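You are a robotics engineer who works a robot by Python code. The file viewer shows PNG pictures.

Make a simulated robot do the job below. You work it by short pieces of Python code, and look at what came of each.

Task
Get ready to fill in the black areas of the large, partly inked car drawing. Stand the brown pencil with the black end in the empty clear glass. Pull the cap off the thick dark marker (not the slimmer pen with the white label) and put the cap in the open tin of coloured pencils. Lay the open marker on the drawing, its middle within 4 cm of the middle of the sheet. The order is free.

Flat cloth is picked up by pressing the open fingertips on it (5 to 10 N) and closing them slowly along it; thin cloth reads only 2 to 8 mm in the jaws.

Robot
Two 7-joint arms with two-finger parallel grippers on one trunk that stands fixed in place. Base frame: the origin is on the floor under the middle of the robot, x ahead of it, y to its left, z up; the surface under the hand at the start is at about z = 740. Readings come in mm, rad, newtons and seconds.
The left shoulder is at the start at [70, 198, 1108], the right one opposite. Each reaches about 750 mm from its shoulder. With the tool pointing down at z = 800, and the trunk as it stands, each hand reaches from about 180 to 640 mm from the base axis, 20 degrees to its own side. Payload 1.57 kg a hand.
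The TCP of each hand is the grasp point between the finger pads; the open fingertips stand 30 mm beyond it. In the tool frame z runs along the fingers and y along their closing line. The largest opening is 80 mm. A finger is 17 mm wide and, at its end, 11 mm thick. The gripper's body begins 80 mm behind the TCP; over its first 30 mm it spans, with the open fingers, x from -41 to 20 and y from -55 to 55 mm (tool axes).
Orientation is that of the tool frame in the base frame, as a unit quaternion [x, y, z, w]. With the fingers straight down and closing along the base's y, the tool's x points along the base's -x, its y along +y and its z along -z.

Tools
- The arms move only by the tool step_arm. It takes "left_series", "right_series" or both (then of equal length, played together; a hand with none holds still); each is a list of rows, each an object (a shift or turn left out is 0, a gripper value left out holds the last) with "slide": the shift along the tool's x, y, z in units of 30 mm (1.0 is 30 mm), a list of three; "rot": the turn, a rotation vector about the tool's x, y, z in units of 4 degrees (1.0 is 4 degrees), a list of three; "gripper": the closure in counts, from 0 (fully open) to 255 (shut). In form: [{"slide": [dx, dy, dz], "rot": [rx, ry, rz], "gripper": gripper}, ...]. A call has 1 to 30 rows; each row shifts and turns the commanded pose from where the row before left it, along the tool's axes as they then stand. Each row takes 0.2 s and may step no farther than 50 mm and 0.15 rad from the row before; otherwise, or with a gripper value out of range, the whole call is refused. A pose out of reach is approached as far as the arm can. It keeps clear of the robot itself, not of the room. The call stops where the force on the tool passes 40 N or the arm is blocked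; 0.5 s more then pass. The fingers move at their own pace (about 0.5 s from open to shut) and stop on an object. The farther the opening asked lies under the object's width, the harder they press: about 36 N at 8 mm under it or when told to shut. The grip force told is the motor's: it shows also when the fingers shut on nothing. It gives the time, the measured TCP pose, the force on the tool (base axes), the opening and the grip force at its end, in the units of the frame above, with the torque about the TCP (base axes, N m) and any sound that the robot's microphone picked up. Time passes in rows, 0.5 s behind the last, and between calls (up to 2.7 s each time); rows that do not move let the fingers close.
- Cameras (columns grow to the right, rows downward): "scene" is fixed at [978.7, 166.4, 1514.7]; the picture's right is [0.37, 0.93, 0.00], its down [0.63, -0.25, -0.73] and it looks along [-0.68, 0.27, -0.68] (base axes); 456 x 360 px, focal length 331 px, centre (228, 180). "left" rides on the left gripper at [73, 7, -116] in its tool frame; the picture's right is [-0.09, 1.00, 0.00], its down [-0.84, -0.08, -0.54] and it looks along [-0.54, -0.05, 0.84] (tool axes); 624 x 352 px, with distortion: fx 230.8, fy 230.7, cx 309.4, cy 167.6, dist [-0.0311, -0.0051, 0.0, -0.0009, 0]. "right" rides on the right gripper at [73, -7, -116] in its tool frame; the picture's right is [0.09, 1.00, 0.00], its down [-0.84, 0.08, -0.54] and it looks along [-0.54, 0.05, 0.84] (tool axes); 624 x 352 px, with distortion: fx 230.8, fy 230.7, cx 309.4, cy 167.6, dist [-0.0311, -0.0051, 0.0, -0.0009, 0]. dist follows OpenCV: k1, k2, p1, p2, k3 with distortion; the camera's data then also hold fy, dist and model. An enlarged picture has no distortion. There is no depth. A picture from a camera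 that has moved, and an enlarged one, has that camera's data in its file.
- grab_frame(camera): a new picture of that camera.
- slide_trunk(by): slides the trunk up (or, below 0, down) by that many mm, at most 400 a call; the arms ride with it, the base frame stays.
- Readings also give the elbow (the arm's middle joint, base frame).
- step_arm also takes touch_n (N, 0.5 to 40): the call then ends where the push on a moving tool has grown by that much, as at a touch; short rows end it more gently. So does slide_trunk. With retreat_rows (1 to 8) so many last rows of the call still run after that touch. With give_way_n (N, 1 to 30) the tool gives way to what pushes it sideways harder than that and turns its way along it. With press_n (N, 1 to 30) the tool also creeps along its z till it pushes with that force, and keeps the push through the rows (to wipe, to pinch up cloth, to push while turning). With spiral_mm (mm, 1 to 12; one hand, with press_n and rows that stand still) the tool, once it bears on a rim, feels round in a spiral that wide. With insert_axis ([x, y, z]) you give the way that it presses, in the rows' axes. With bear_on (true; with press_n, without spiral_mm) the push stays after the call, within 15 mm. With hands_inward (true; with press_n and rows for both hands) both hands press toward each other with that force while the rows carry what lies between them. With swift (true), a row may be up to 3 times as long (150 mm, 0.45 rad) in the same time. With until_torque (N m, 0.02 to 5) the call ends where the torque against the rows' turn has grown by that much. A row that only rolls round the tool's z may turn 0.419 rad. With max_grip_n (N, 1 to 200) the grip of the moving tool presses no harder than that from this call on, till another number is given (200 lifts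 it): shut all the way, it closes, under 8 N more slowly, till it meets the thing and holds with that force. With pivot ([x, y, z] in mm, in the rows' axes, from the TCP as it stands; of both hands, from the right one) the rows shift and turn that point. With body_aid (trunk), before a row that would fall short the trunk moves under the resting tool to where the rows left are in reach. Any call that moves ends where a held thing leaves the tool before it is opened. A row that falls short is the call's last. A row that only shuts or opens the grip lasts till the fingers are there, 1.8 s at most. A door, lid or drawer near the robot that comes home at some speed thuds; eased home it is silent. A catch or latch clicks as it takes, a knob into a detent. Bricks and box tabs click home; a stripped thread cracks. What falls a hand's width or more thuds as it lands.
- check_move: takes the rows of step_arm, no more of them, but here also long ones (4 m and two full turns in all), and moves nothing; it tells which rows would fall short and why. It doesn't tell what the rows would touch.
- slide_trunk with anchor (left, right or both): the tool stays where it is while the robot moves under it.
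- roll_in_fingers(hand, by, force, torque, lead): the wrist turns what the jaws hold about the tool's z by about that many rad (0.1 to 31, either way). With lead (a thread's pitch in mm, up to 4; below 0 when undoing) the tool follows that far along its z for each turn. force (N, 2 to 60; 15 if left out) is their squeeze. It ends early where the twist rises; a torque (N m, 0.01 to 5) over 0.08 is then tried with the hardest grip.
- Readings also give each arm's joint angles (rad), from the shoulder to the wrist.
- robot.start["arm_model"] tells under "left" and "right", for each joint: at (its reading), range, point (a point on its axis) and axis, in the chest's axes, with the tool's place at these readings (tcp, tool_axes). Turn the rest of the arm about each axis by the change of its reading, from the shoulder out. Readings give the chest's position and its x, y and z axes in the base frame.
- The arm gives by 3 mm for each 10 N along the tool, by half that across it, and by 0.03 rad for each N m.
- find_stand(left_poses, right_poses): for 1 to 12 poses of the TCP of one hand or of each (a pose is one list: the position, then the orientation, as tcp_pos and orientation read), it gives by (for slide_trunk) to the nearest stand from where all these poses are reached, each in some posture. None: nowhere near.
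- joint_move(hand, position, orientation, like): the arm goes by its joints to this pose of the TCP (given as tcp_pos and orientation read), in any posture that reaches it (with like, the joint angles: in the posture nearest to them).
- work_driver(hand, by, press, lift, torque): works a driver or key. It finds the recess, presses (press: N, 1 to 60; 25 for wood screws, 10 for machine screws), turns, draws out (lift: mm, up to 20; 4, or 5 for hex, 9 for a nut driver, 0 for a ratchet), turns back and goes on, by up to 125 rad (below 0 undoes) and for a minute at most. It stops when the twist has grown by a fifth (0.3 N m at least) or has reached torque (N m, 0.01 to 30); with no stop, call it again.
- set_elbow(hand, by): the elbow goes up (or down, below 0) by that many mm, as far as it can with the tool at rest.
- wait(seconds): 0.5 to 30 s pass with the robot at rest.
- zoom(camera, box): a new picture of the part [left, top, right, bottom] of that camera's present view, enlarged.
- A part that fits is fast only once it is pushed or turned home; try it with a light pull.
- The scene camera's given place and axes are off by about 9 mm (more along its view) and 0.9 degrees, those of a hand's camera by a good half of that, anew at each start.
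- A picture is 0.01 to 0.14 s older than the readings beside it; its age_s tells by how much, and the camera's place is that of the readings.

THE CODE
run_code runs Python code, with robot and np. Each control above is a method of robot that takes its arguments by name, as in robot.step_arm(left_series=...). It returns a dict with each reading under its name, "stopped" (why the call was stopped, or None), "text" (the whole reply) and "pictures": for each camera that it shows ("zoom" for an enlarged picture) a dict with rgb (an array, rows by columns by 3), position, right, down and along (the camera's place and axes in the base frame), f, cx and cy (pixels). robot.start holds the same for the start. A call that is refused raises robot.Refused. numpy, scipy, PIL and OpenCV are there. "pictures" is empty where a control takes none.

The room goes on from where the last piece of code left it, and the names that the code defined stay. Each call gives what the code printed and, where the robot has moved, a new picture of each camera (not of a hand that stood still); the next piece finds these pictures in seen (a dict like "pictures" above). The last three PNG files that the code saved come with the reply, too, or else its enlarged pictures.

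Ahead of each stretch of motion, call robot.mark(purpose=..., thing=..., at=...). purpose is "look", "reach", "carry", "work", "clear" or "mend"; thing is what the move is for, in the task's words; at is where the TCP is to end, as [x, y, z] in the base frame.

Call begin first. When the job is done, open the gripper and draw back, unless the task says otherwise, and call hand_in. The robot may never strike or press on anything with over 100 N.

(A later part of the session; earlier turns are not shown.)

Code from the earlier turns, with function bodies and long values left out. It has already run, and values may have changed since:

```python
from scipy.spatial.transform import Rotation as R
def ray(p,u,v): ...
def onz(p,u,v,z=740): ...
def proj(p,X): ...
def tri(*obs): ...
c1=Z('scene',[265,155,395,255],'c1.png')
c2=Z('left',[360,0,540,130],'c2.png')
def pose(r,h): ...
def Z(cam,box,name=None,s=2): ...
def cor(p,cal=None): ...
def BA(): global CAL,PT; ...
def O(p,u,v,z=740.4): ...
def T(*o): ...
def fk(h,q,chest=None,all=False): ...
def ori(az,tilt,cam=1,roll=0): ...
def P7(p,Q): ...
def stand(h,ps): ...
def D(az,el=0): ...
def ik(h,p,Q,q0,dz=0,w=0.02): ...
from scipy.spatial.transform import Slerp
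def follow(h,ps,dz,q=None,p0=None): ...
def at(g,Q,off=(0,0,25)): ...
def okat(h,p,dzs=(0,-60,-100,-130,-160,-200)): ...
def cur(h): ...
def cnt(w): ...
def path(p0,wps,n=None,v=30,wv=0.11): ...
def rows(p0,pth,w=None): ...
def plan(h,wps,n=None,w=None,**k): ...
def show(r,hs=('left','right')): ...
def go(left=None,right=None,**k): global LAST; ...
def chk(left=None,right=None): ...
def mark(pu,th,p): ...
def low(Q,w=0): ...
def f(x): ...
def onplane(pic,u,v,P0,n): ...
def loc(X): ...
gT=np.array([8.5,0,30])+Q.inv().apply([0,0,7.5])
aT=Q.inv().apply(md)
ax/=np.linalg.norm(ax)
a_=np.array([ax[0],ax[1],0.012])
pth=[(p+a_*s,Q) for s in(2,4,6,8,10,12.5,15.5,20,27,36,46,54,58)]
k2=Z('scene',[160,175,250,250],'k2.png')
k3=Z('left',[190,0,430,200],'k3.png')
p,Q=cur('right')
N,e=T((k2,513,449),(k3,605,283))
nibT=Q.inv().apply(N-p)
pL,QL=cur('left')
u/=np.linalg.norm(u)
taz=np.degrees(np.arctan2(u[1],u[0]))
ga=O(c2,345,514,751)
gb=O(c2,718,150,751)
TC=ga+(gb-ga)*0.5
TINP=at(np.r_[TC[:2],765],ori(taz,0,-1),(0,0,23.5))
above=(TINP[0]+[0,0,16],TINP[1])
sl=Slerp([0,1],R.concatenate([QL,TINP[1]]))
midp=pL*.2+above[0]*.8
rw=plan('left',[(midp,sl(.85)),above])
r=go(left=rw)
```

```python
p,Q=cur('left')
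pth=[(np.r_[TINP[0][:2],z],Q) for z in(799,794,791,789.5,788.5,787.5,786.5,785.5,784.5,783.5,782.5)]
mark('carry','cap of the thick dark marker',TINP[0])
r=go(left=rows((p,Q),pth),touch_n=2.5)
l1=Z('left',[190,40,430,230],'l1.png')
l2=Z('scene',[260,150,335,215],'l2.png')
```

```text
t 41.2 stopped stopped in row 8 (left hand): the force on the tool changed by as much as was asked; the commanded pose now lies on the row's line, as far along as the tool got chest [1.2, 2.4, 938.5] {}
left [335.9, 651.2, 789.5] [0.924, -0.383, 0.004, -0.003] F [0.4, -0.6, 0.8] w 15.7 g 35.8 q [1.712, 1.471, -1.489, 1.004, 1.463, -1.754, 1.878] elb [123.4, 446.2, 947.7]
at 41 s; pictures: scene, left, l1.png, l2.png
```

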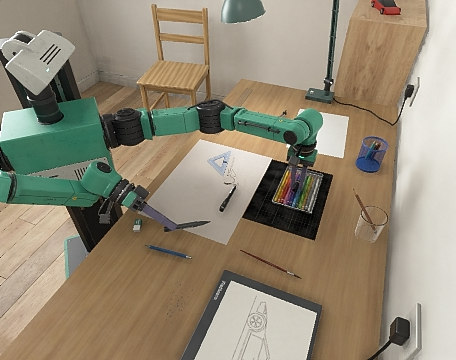

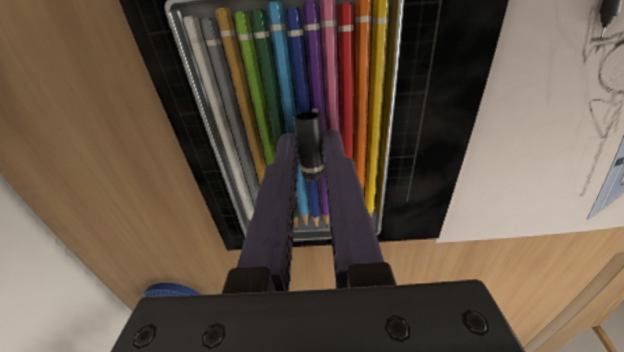

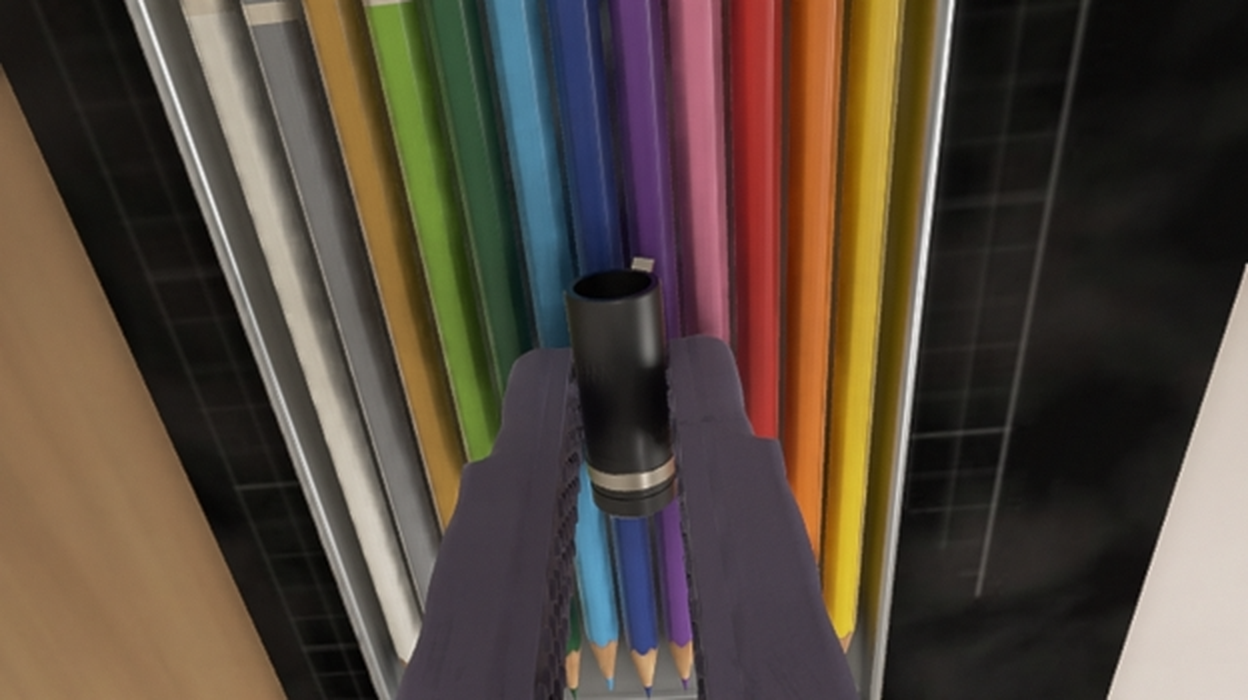

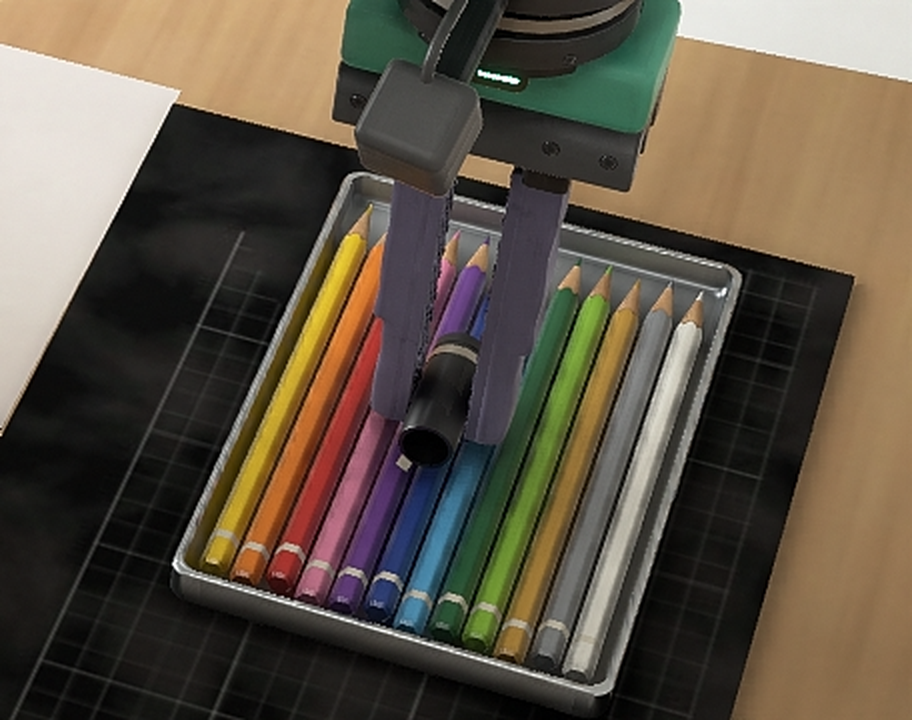

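```python
p,Q=cur('left')
END=(np.array([345,625,885.]),Q)
rw=[{'gripper':cnt(36)}]+plan('left',[(p+[0,0,30],Q),END],w=(3,80));chk(rw)
mark('clear','cap of the thick dark marker',END[0])
r=go(left=rw)
l1=Z('left',[380,0,624,190],'l1.png')
l2=Z('scene',[260,150,335,215],'l2.png')
l3=Z('scene',[130,130,280,250],'l3.png')
```

```text
every row is in reach
t 43.2 stopped None chest [1.2, 2.4, 938.5] {}
left [345.4, 624.4, 884.1] [0.924, -0.382, 0.002, -0.003] F [0.9, 0.2, -0.1] w 79.5 g 0.1 q [2.026, 1.349, -1.529, 0.962, 1.358, -2.014, 1.922] elb [144.1, 434.9, 974.7]
at 43 s; pictures: scene, left, l1.png, l2.png, l3.png
```

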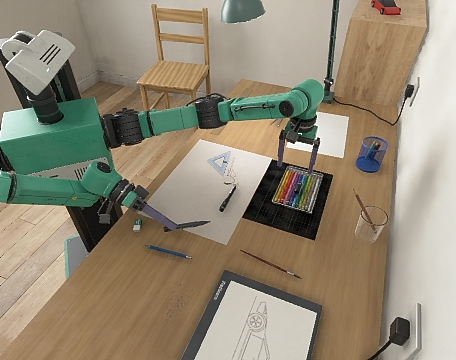

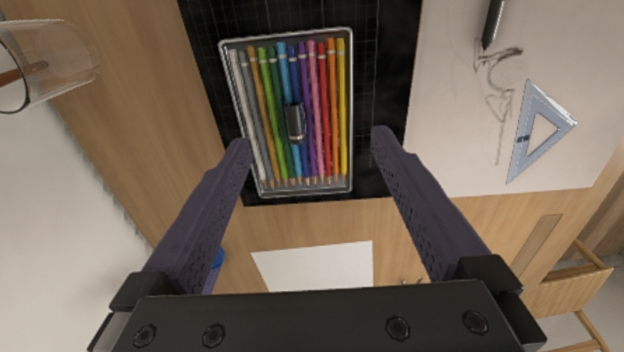

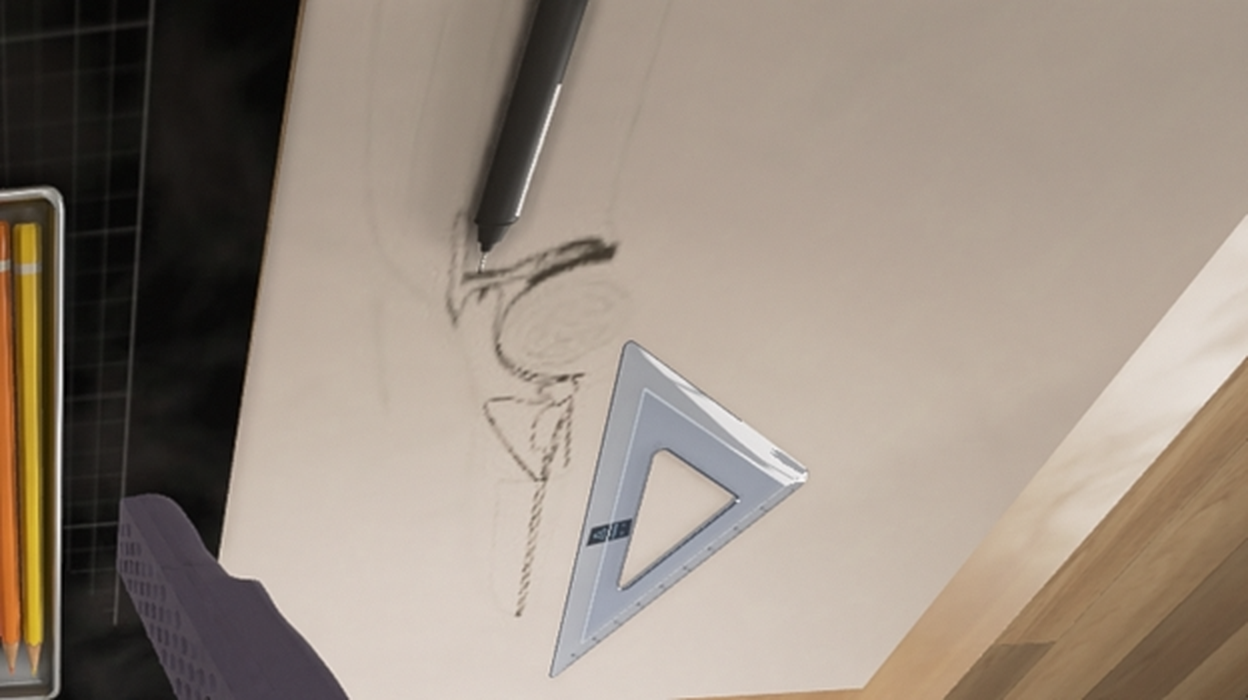

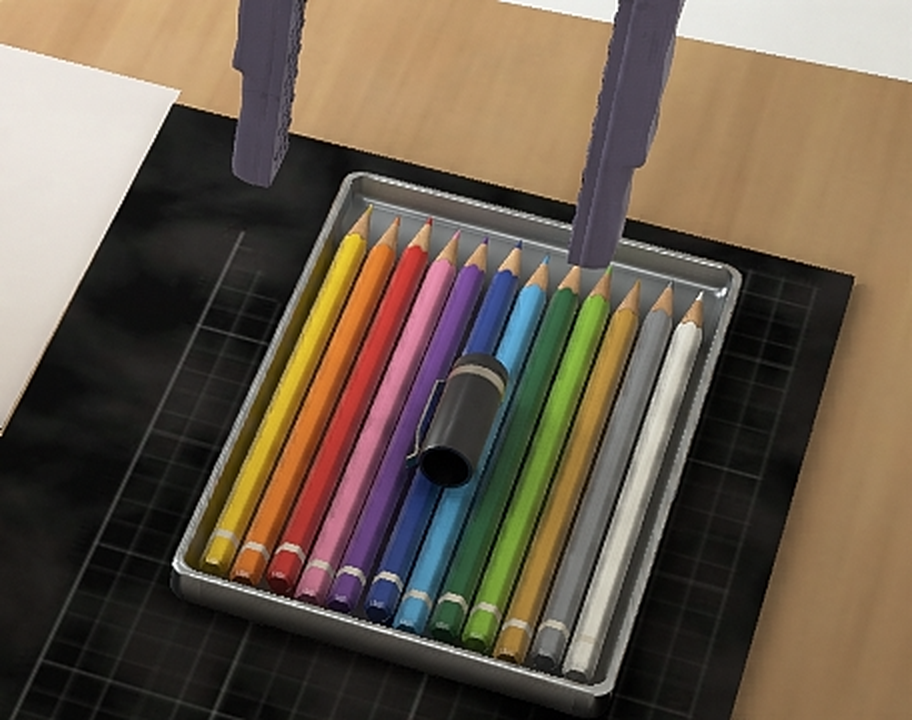

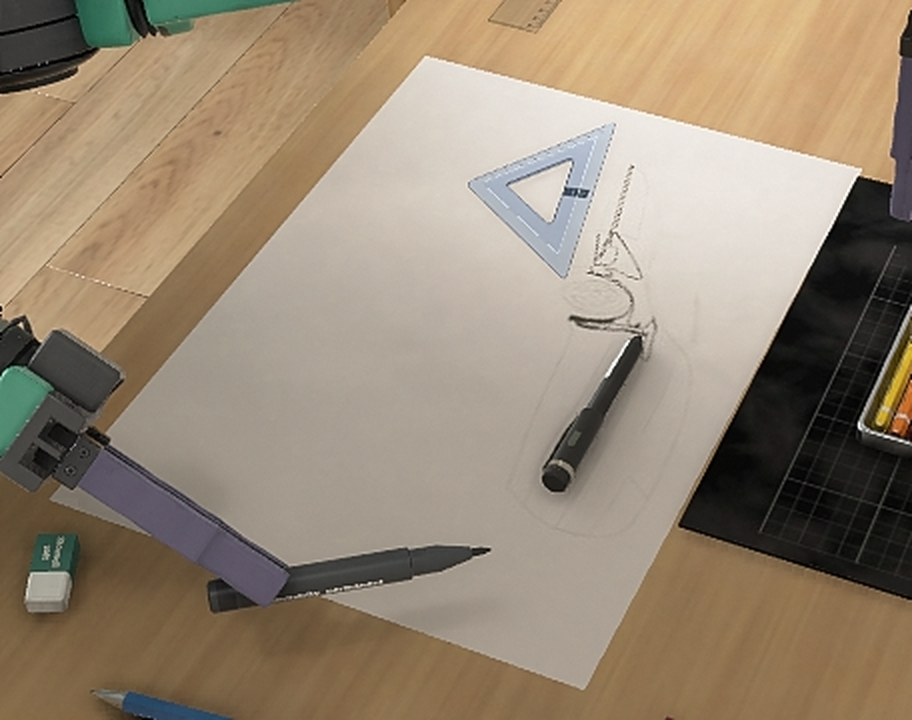

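```python
C=[O(l3,50,498),O(l3,583,689),O(l3,861,170),O(l3,427,57)];MID=np.mean(C,0);print(C,MID)
LAZ=102;tgt=np.r_[MID[:2]+[3,-4],747.5]
LAY=at(tgt-39.5*D(LAZ),ori(LAZ,46.6,-1),gT);print(LAY[0])
above=(LAY[0]+[0,0,14],LAY[1])
p,Q=cur('right');sl=Slerp([0,1],R.concatenate([Q,LAY[1]]))
midp=p*.2+above[0]*.8;midp[2]=803
pth=path((p,Q),[(midp,sl(.9)),above])
for a,b in pth:print((a+b.apply(gT)).round(),(a+b.apply(nibT)).round(),(a+b.apply([90,0,-125])).round(),(a+b.apply([0,0,-210])).round())
rw=rows((p,Q),pth);print(len(rw));chk(right=rw+rows(above,[(LAY[0]-[0,0,3],LAY[1])]))
```

```text
[array([237.519, 157.596, 740.4  ]), array([447.698, 365.569, 740.4  ]), array([153.787, 663.495, 740.4  ]), array([-54.424, 455.538, 740.4  ])] [196.145 410.549 740.4  ]
[210.684 352.261 766.789]
[383. 238. 802.] [402. 340. 805.] [329.  76. 832.] [249.  89. 925.]
[374. 245. 801.] [391. 347. 804.] [325.  82. 833.] [249.  93. 930.]
[358. 257. 800.] [371. 360. 801.] [318.  92. 835.] [249. 101. 938.]
[339. 271. 798.] [347. 375. 797.] [310. 105. 837.] [250. 111. 945.]
[319. 286. 796.] [323. 389. 794.] [301. 119. 837.] [251. 123. 950.]
[299. 301. 793.] [298. 404. 791.] [293. 133. 836.] [253. 135. 953.]
[279. 315. 790.] [273. 419. 788.] [284. 148. 833.] [255. 149. 954.]
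[258. 330. 787.] [247. 433. 786.] [275. 163. 829.] [257. 163. 952.]
[238. 345. 782.] [222. 447. 782.] [265. 179. 824.] [257. 179. 948.]
[221. 358. 772.] [204. 460. 773.] [252. 192. 813.] [249. 192. 937.]
[211. 365. 764.] [193. 467. 765.] [245. 200. 804.] [244. 200. 928.]
[207. 368. 762.] [189. 470. 762.] [242. 203. 801.] [242. 203. 925.]
12
every row is in reach
at 43 s; pictures: scene
```

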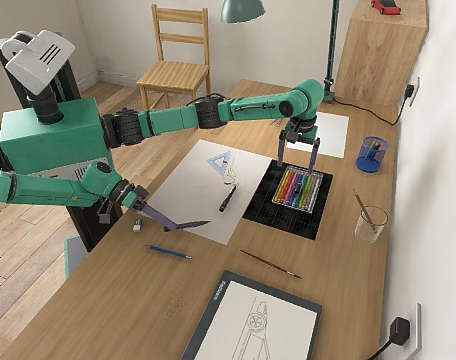

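```python
mark('carry','open marker',LAY[0])
r=go(right=rw)
m1=Z('right',[230,70,400,210],'m1.png')
m2=Z('scene',[170,155,250,220],'m2.png')
m3=Z('left',[440,0,624,120],'m3.png')
p,Q=cur('right');print(p+Q.apply(gT),p+Q.apply(nibT),np.degrees((Q*LAY[1].inv()).as_rotvec()))
for g in(m2,m3):print([proj(cor(g),X).round() for X in(p+Q.apply(nibT),p+Q.apply(gT-24*aT),MID)])
```

```text
t 46.7 stopped None chest [2.1, 2.6, 939.6] {}
right [211.2, 353.0, 781.4] [0.714, -0.576, -0.311, -0.249] F [1.2, 0.6, -0.6] w 13.3 g 36.0 q [1.48, -0.33, -1.627, 1.705, 1.218, -0.768, 0.367] elb [296.6, -91.3, 920.0]
[207.721 368.738 762.209] [188.631 470.664 763.626] [0.308 0.225 0.279]
[array([642., 192.]), array([271., 352.]), array([466., 313.])]
[array([507., 532.]), array([1297., -223.]), array([710., 245.])]
at 47 s; pictures: scene, right, m1.png, m2.png, m3.png
```

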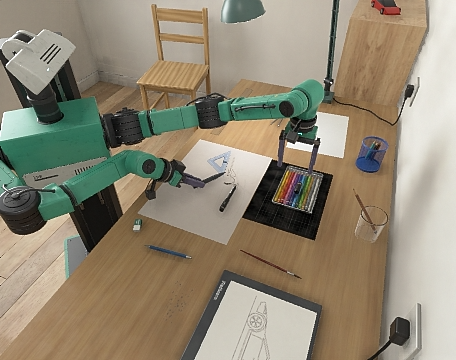

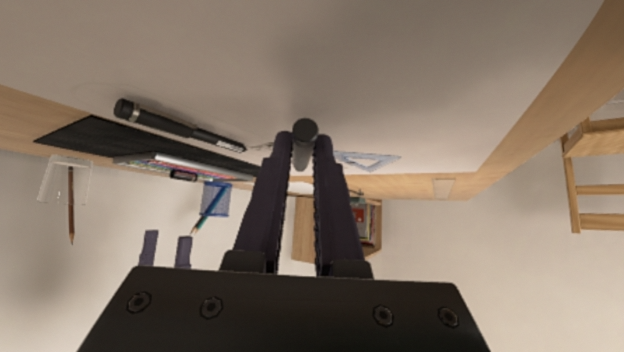

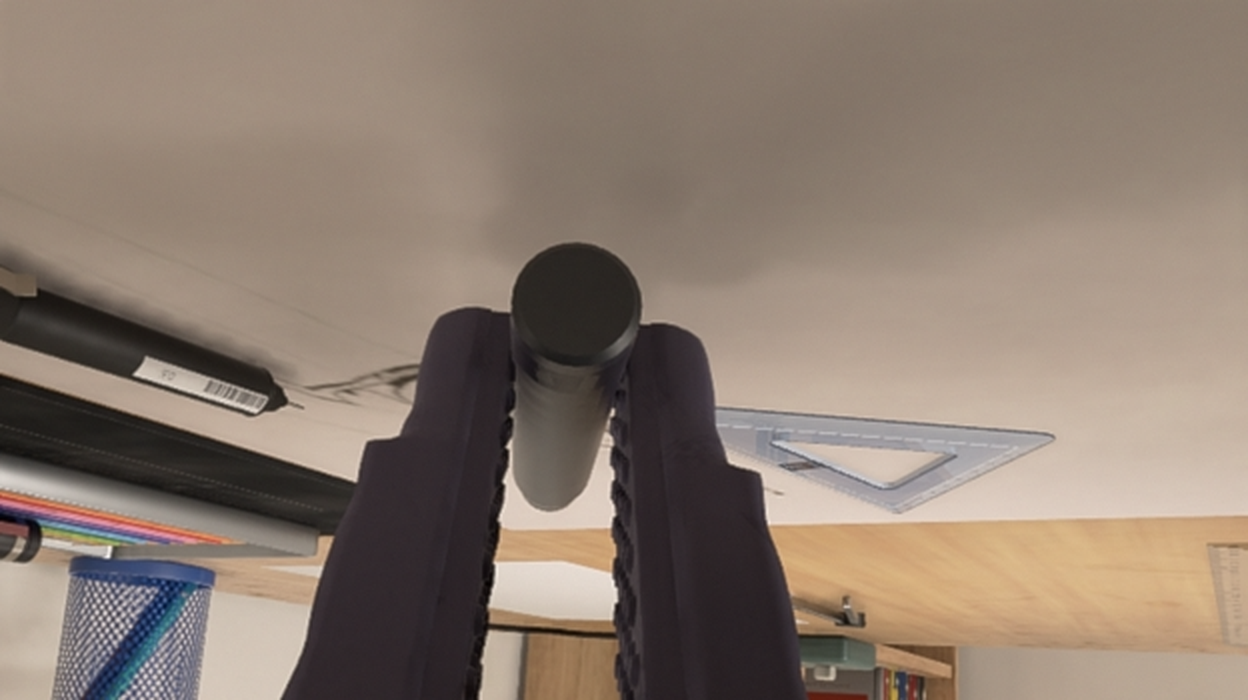

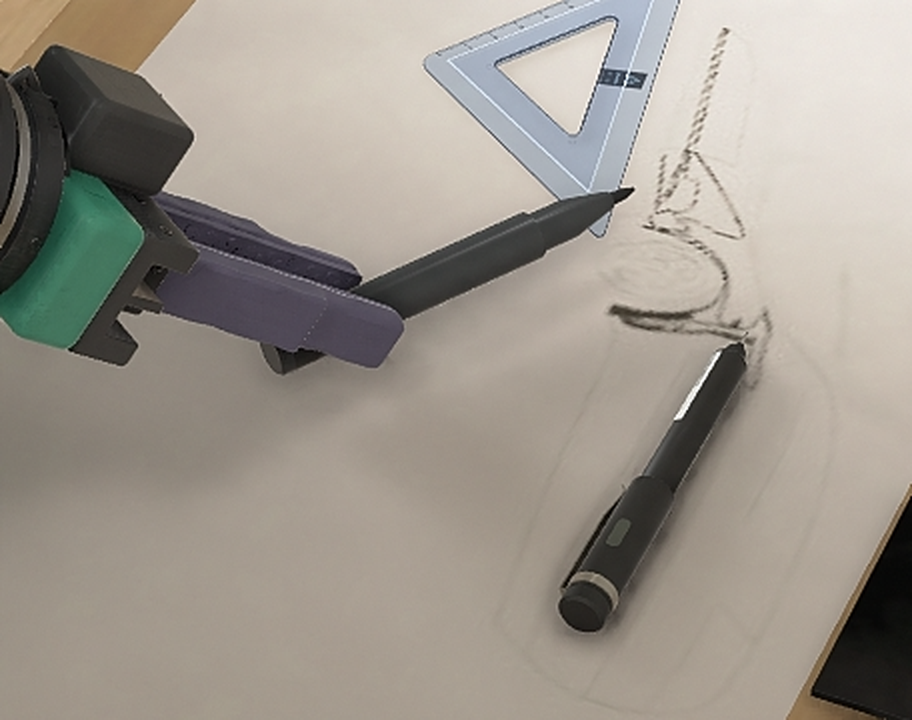

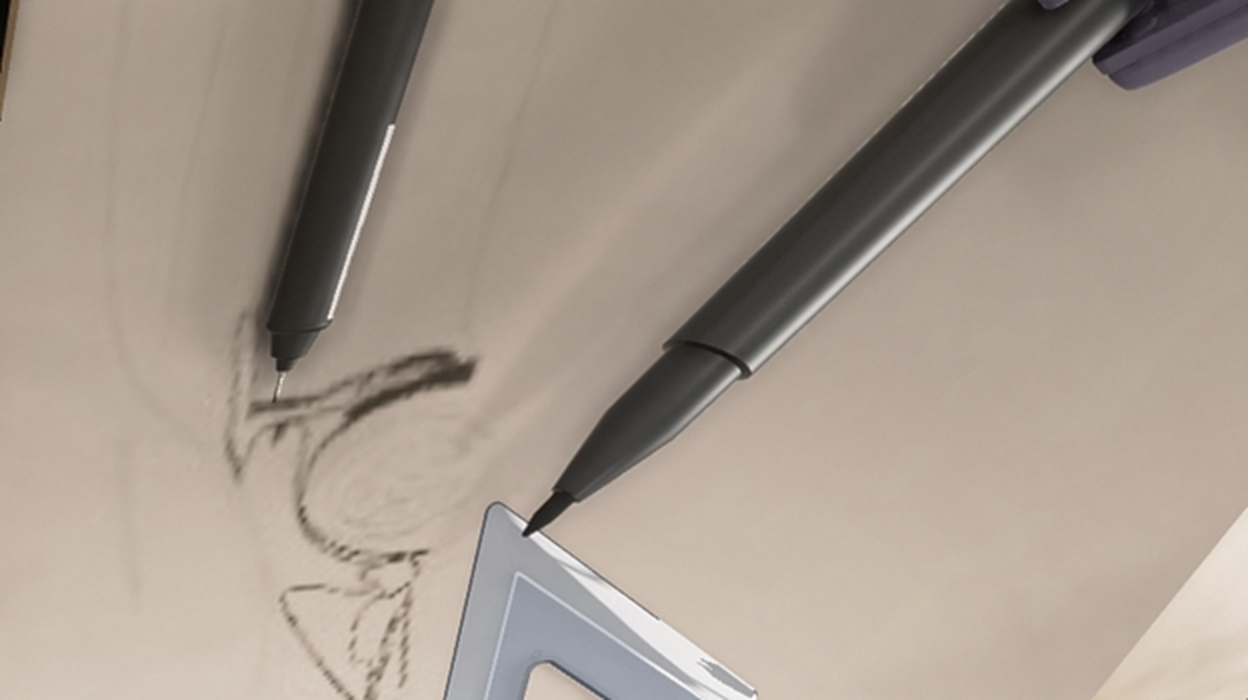

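```python
print(T((m2,635,189),(m3,523,536)))
p,Q=cur('right');Q2=ori(LAZ,46.4,-1)
pth=[(np.r_[LAY[0][:2]+[2.5,-1],z],Q2) for z in(776.5,772,769.5,768,767,766,765,764,763,762)]
rw=rows((p,Q),pth);chk(right=rw)
mark('carry','open marker',pth[4][0])
r=go(right=rw,touch_n=2.5)
m1=Z('right',[230,70,400,210],'m1.png')
m2=Z('scene',[170,155,250,220],'m2.png')
m3=Z('left',[440,0,624,120],'m3.png')
p,Q=cur('right');print(p+Q.apply(gT),p+Q.apply(nibT))
```

```text
(array([185.9, 469.2, 763.7]), [0.6, 0.6])
every row is in reach
t 48.7 stopped stopped in row 8 (right hand): the force on the tool changed by as much as was asked; the commanded pose now lies on the row's line, as far along as the tool got chest [1.9, 2.5, 939.6] {}
right [212.9, 350.2, 767.9] [0.714, -0.58, -0.305, -0.246] F [0.7, -0.3, 0.0] w 13.3 g 36.1 q [1.461, -0.328, -1.658, 1.702, 1.19, -0.761, 0.379] elb [294.1, -93.3, 913.0]
[209.588 365.697 748.485] [191.193 467.761 748.448]
at 49 s; pictures: scene, right, m1.png, m2.png, m3.png
```

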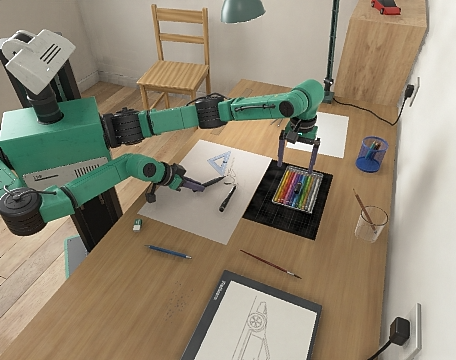

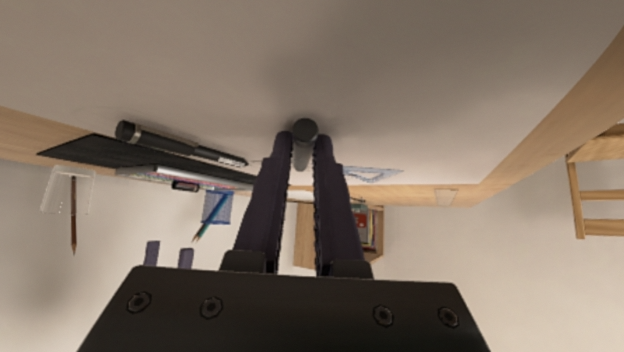

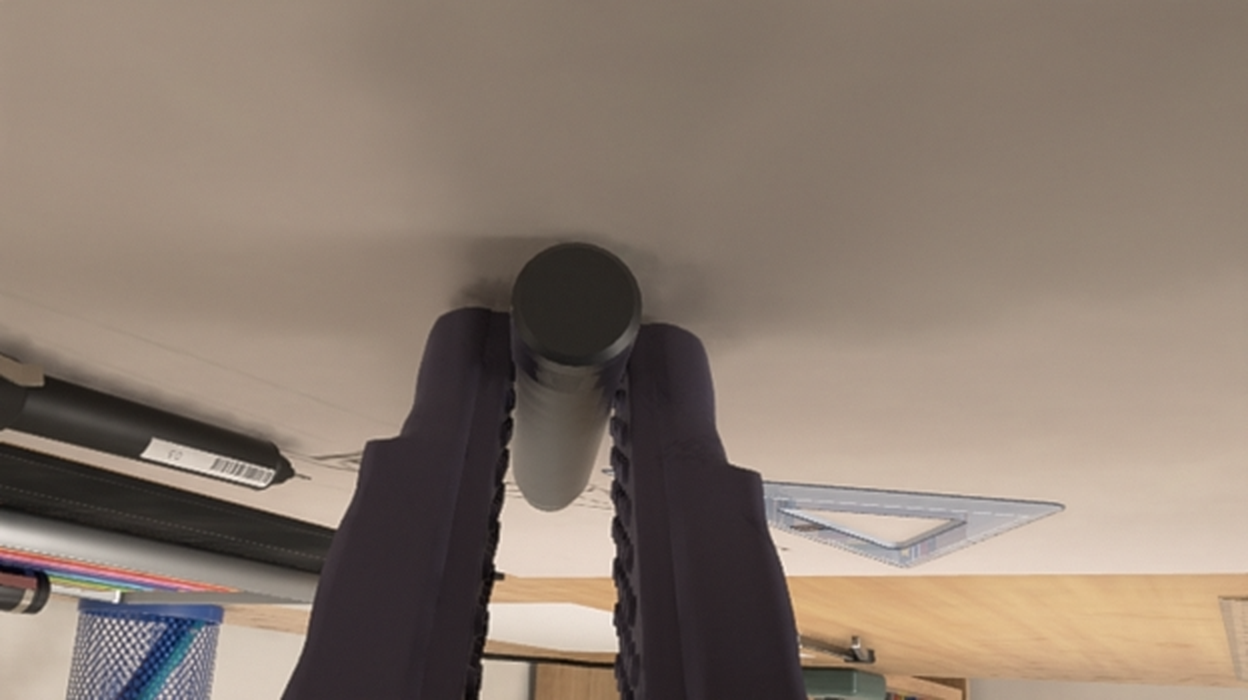

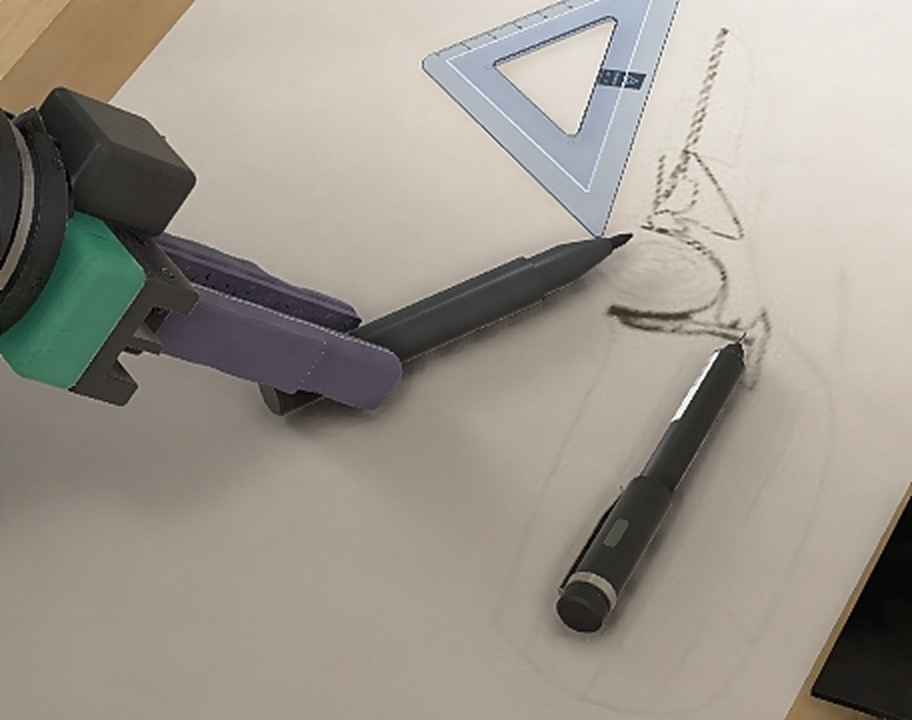

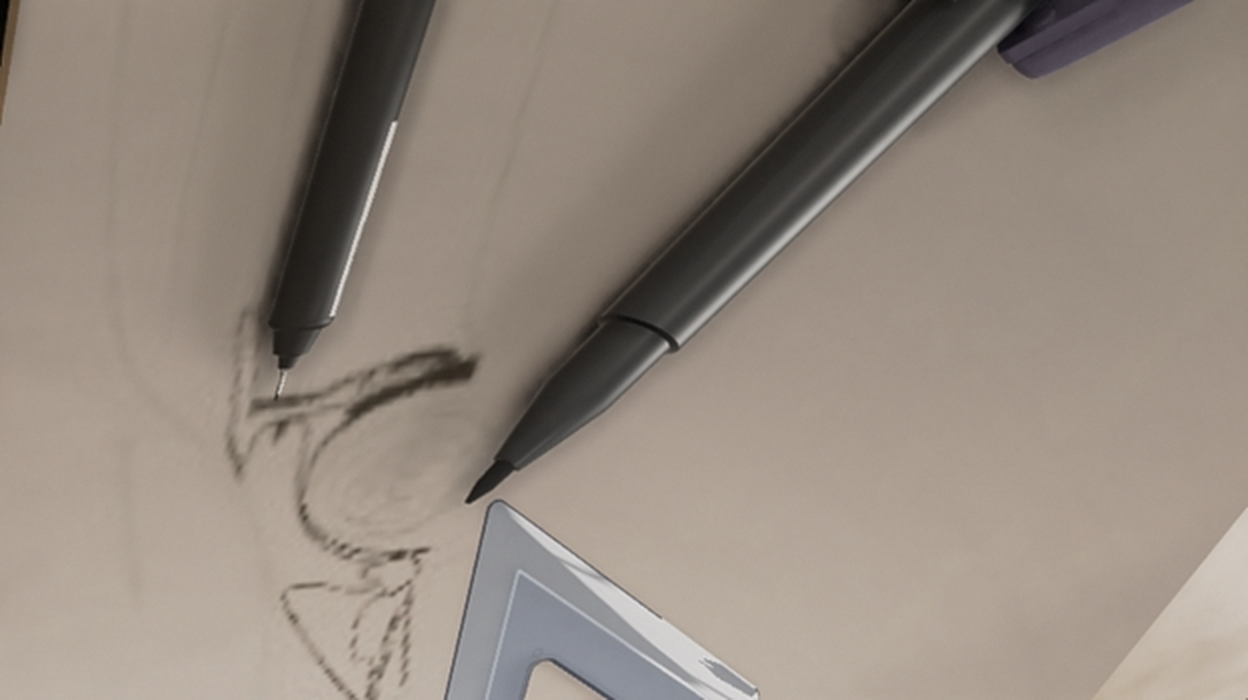

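```python
mark('clear','open marker',cur('right')[0])
r=go(right=[{'gripper':cnt(24)}])
m1=Z('right',[230,70,400,210],'m1.png')
m2=Z('scene',[170,155,250,220],'m2.png')
m3=Z('left',[440,0,624,120],'m3.png')
```

```text
t 49.5 stopped None chest [2.0, 2.6, 939.6] {}
right [212.5, 350.6, 768.1] [0.714, -0.581, -0.304, -0.246] F [0.3, 0.1, 0.3] w 24.6 g 0.1 q [1.463, -0.33, -1.658, 1.698, 1.192, -0.761, 0.379] elb [296.2, -91.7, 913.6]
at 50 s; pictures: scene, right, m1.png, m2.png, m3.png
```

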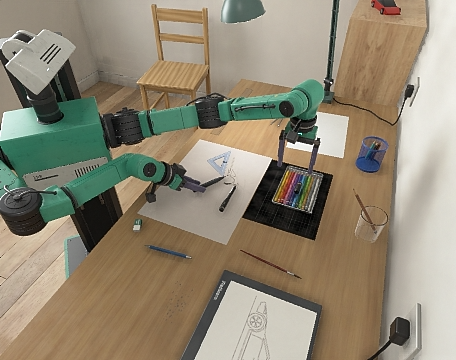

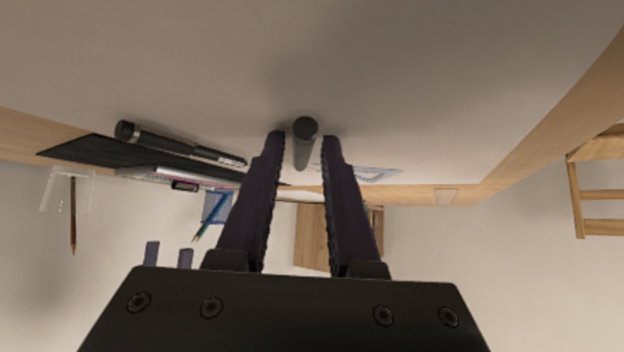

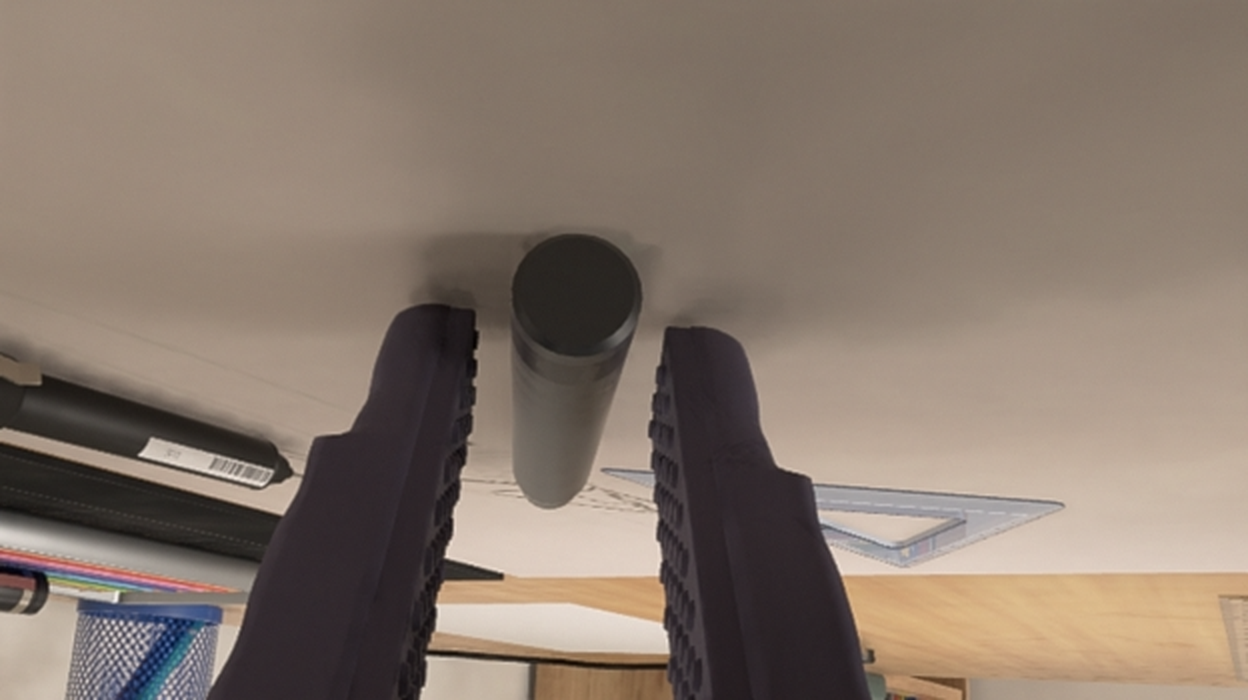

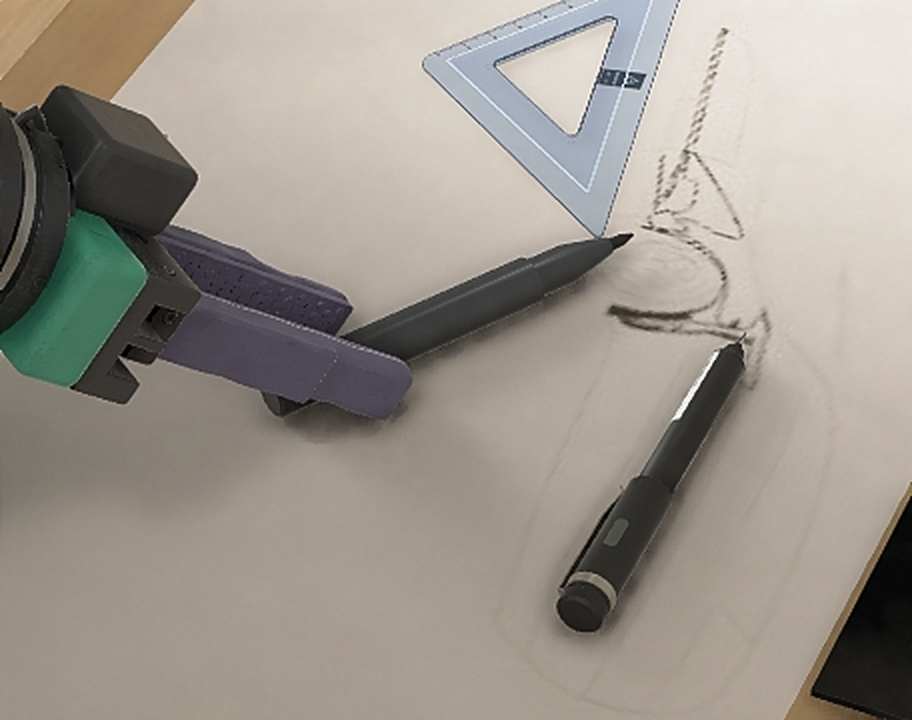

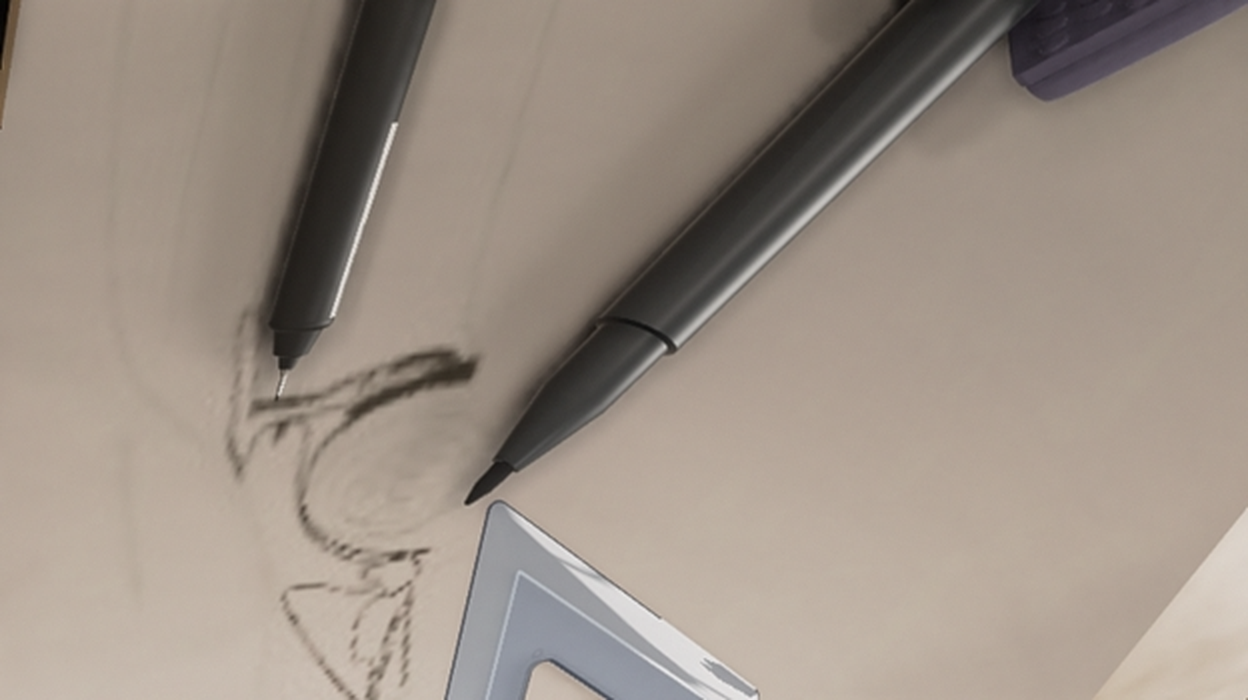

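```python
p,Q=cur('right')
END=(p+Q.apply([0,0,-130])+[35,0,25],Q)
rw=plan('right',[(p+Q.apply([0,0,-30])+[0,0,10],Q),END],w=(3,80));chk(right=rw)
mark('clear','open marker',END[0])
r=go(right=rw)
n1=Z('scene',[130,130,280,250],'n1.png')
n2=Z('scene',[265,155,395,255],'n2.png')
n3=Z('scene',[130,215,210,275],'n3.png')
```

```text
every row is in reach
t 51.4 stopped None chest [2.2, 2.2, 939.6] {}
right [267.7, 259.4, 884.0] [0.714, -0.58, -0.306, -0.247] F [0.0, -0.9, -0.3] w 80.1 g 0.1 q [1.59, 0.023, -1.309, 1.958, 1.543, -1.009, 0.197] elb [319.4, -176.0, 950.6]
at 51 s; pictures: scene, right, n1.png, n2.png, n3.png
```

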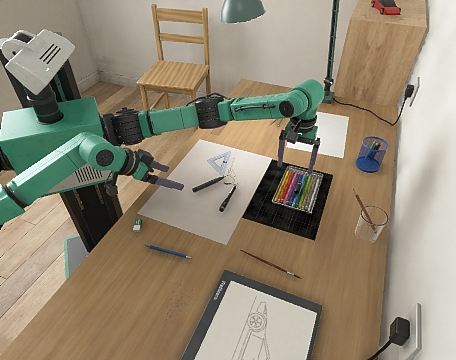

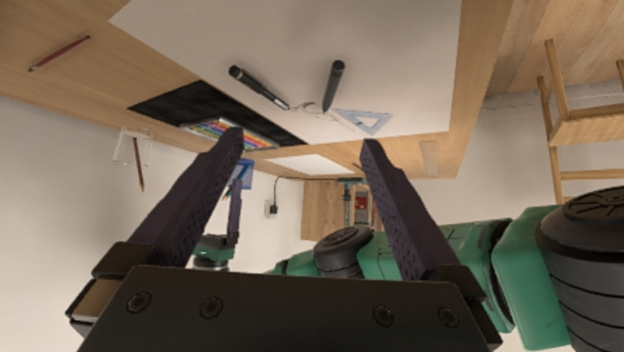

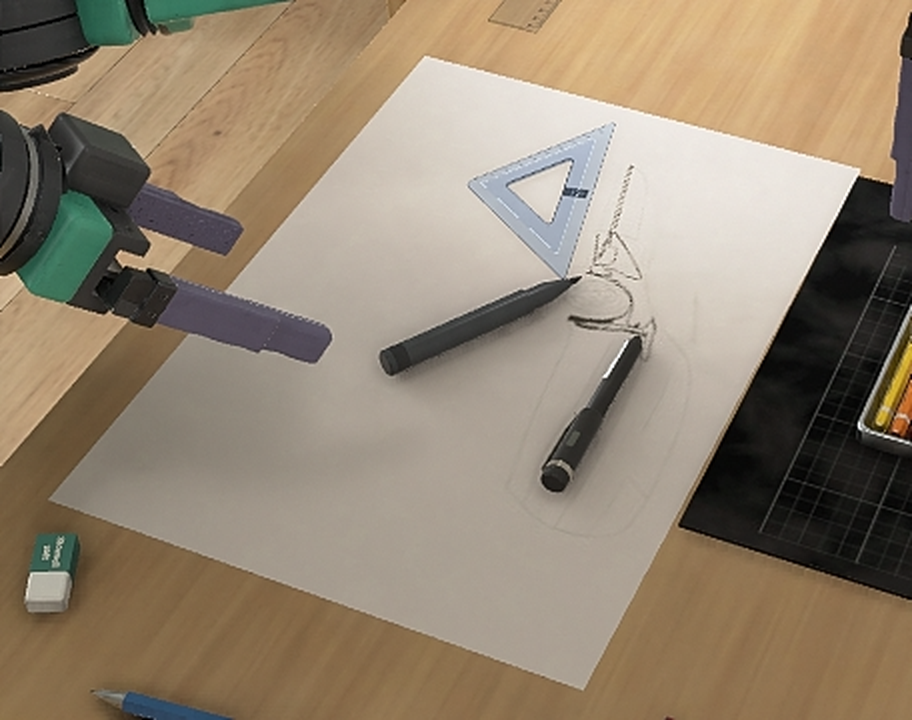

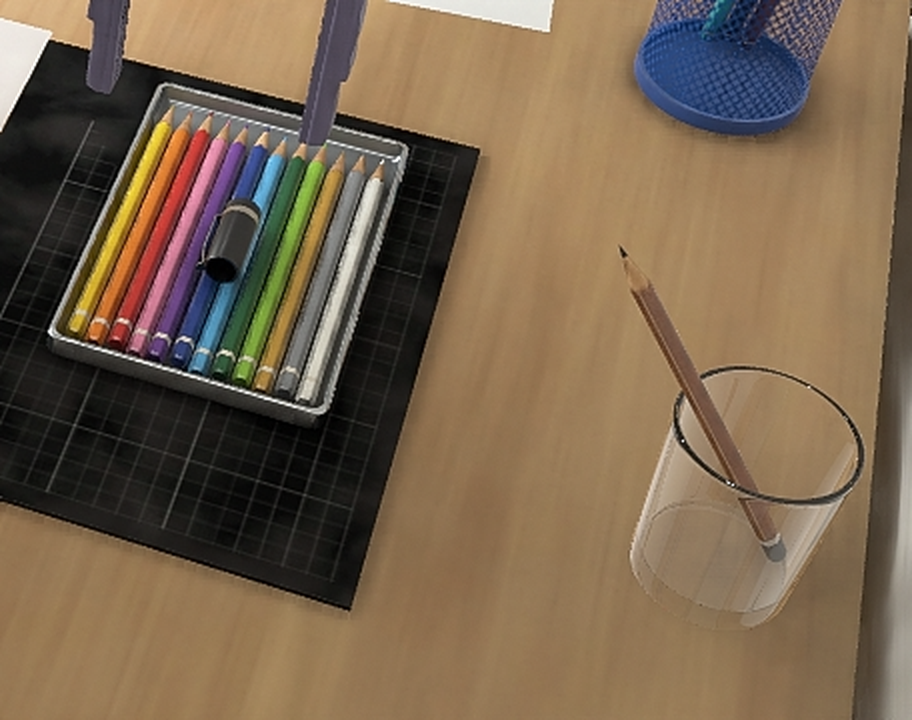

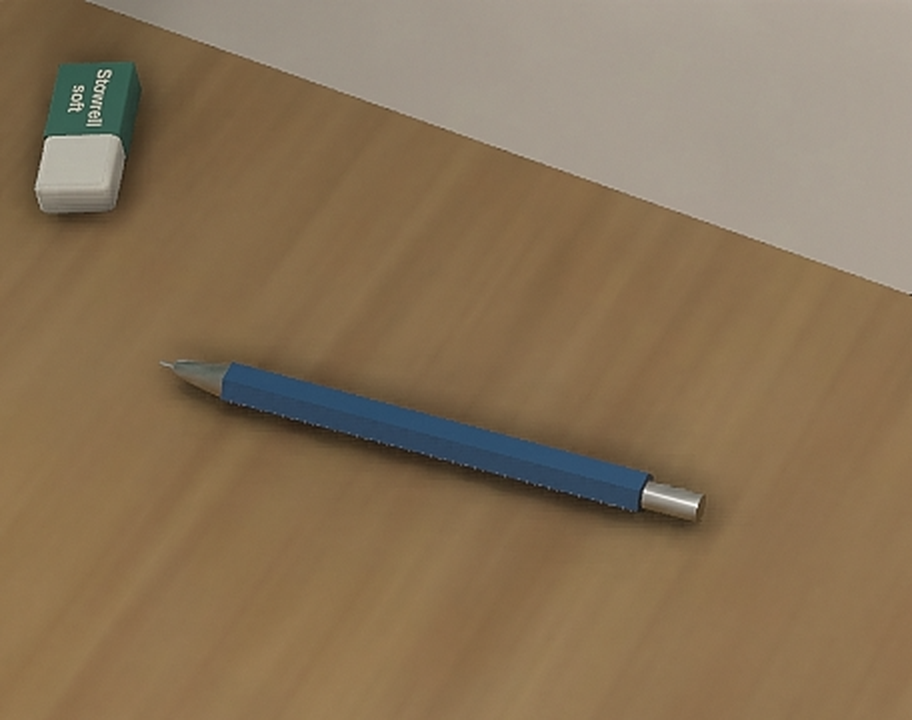

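```python
MID=np.mean([O(n1,49,498),O(n1,583,689),O(n1,860,170),O(n1,426,57)],0)
a,b=O(n1,387,362,748),O(n1,583,278,748)
print(MID,a,b,np.linalg.norm(b-a),'offset',np.linalg.norm(((a+b)/2-MID)[:2]),'nib drift',np.linalg.norm(b-O(m2,634,235,748)))
```

```text
[195.982 410.14  740.4  ] [214.105 344.431 748.   ] [190.275 467.582 748.   ] 125.43561196634111 offset 7.458151692816029 nib drift 0.48621367715524677
at 51 s; pictures: none, as the robot has not moved
```

Request:
hand_in()

```text
Handed in.
```

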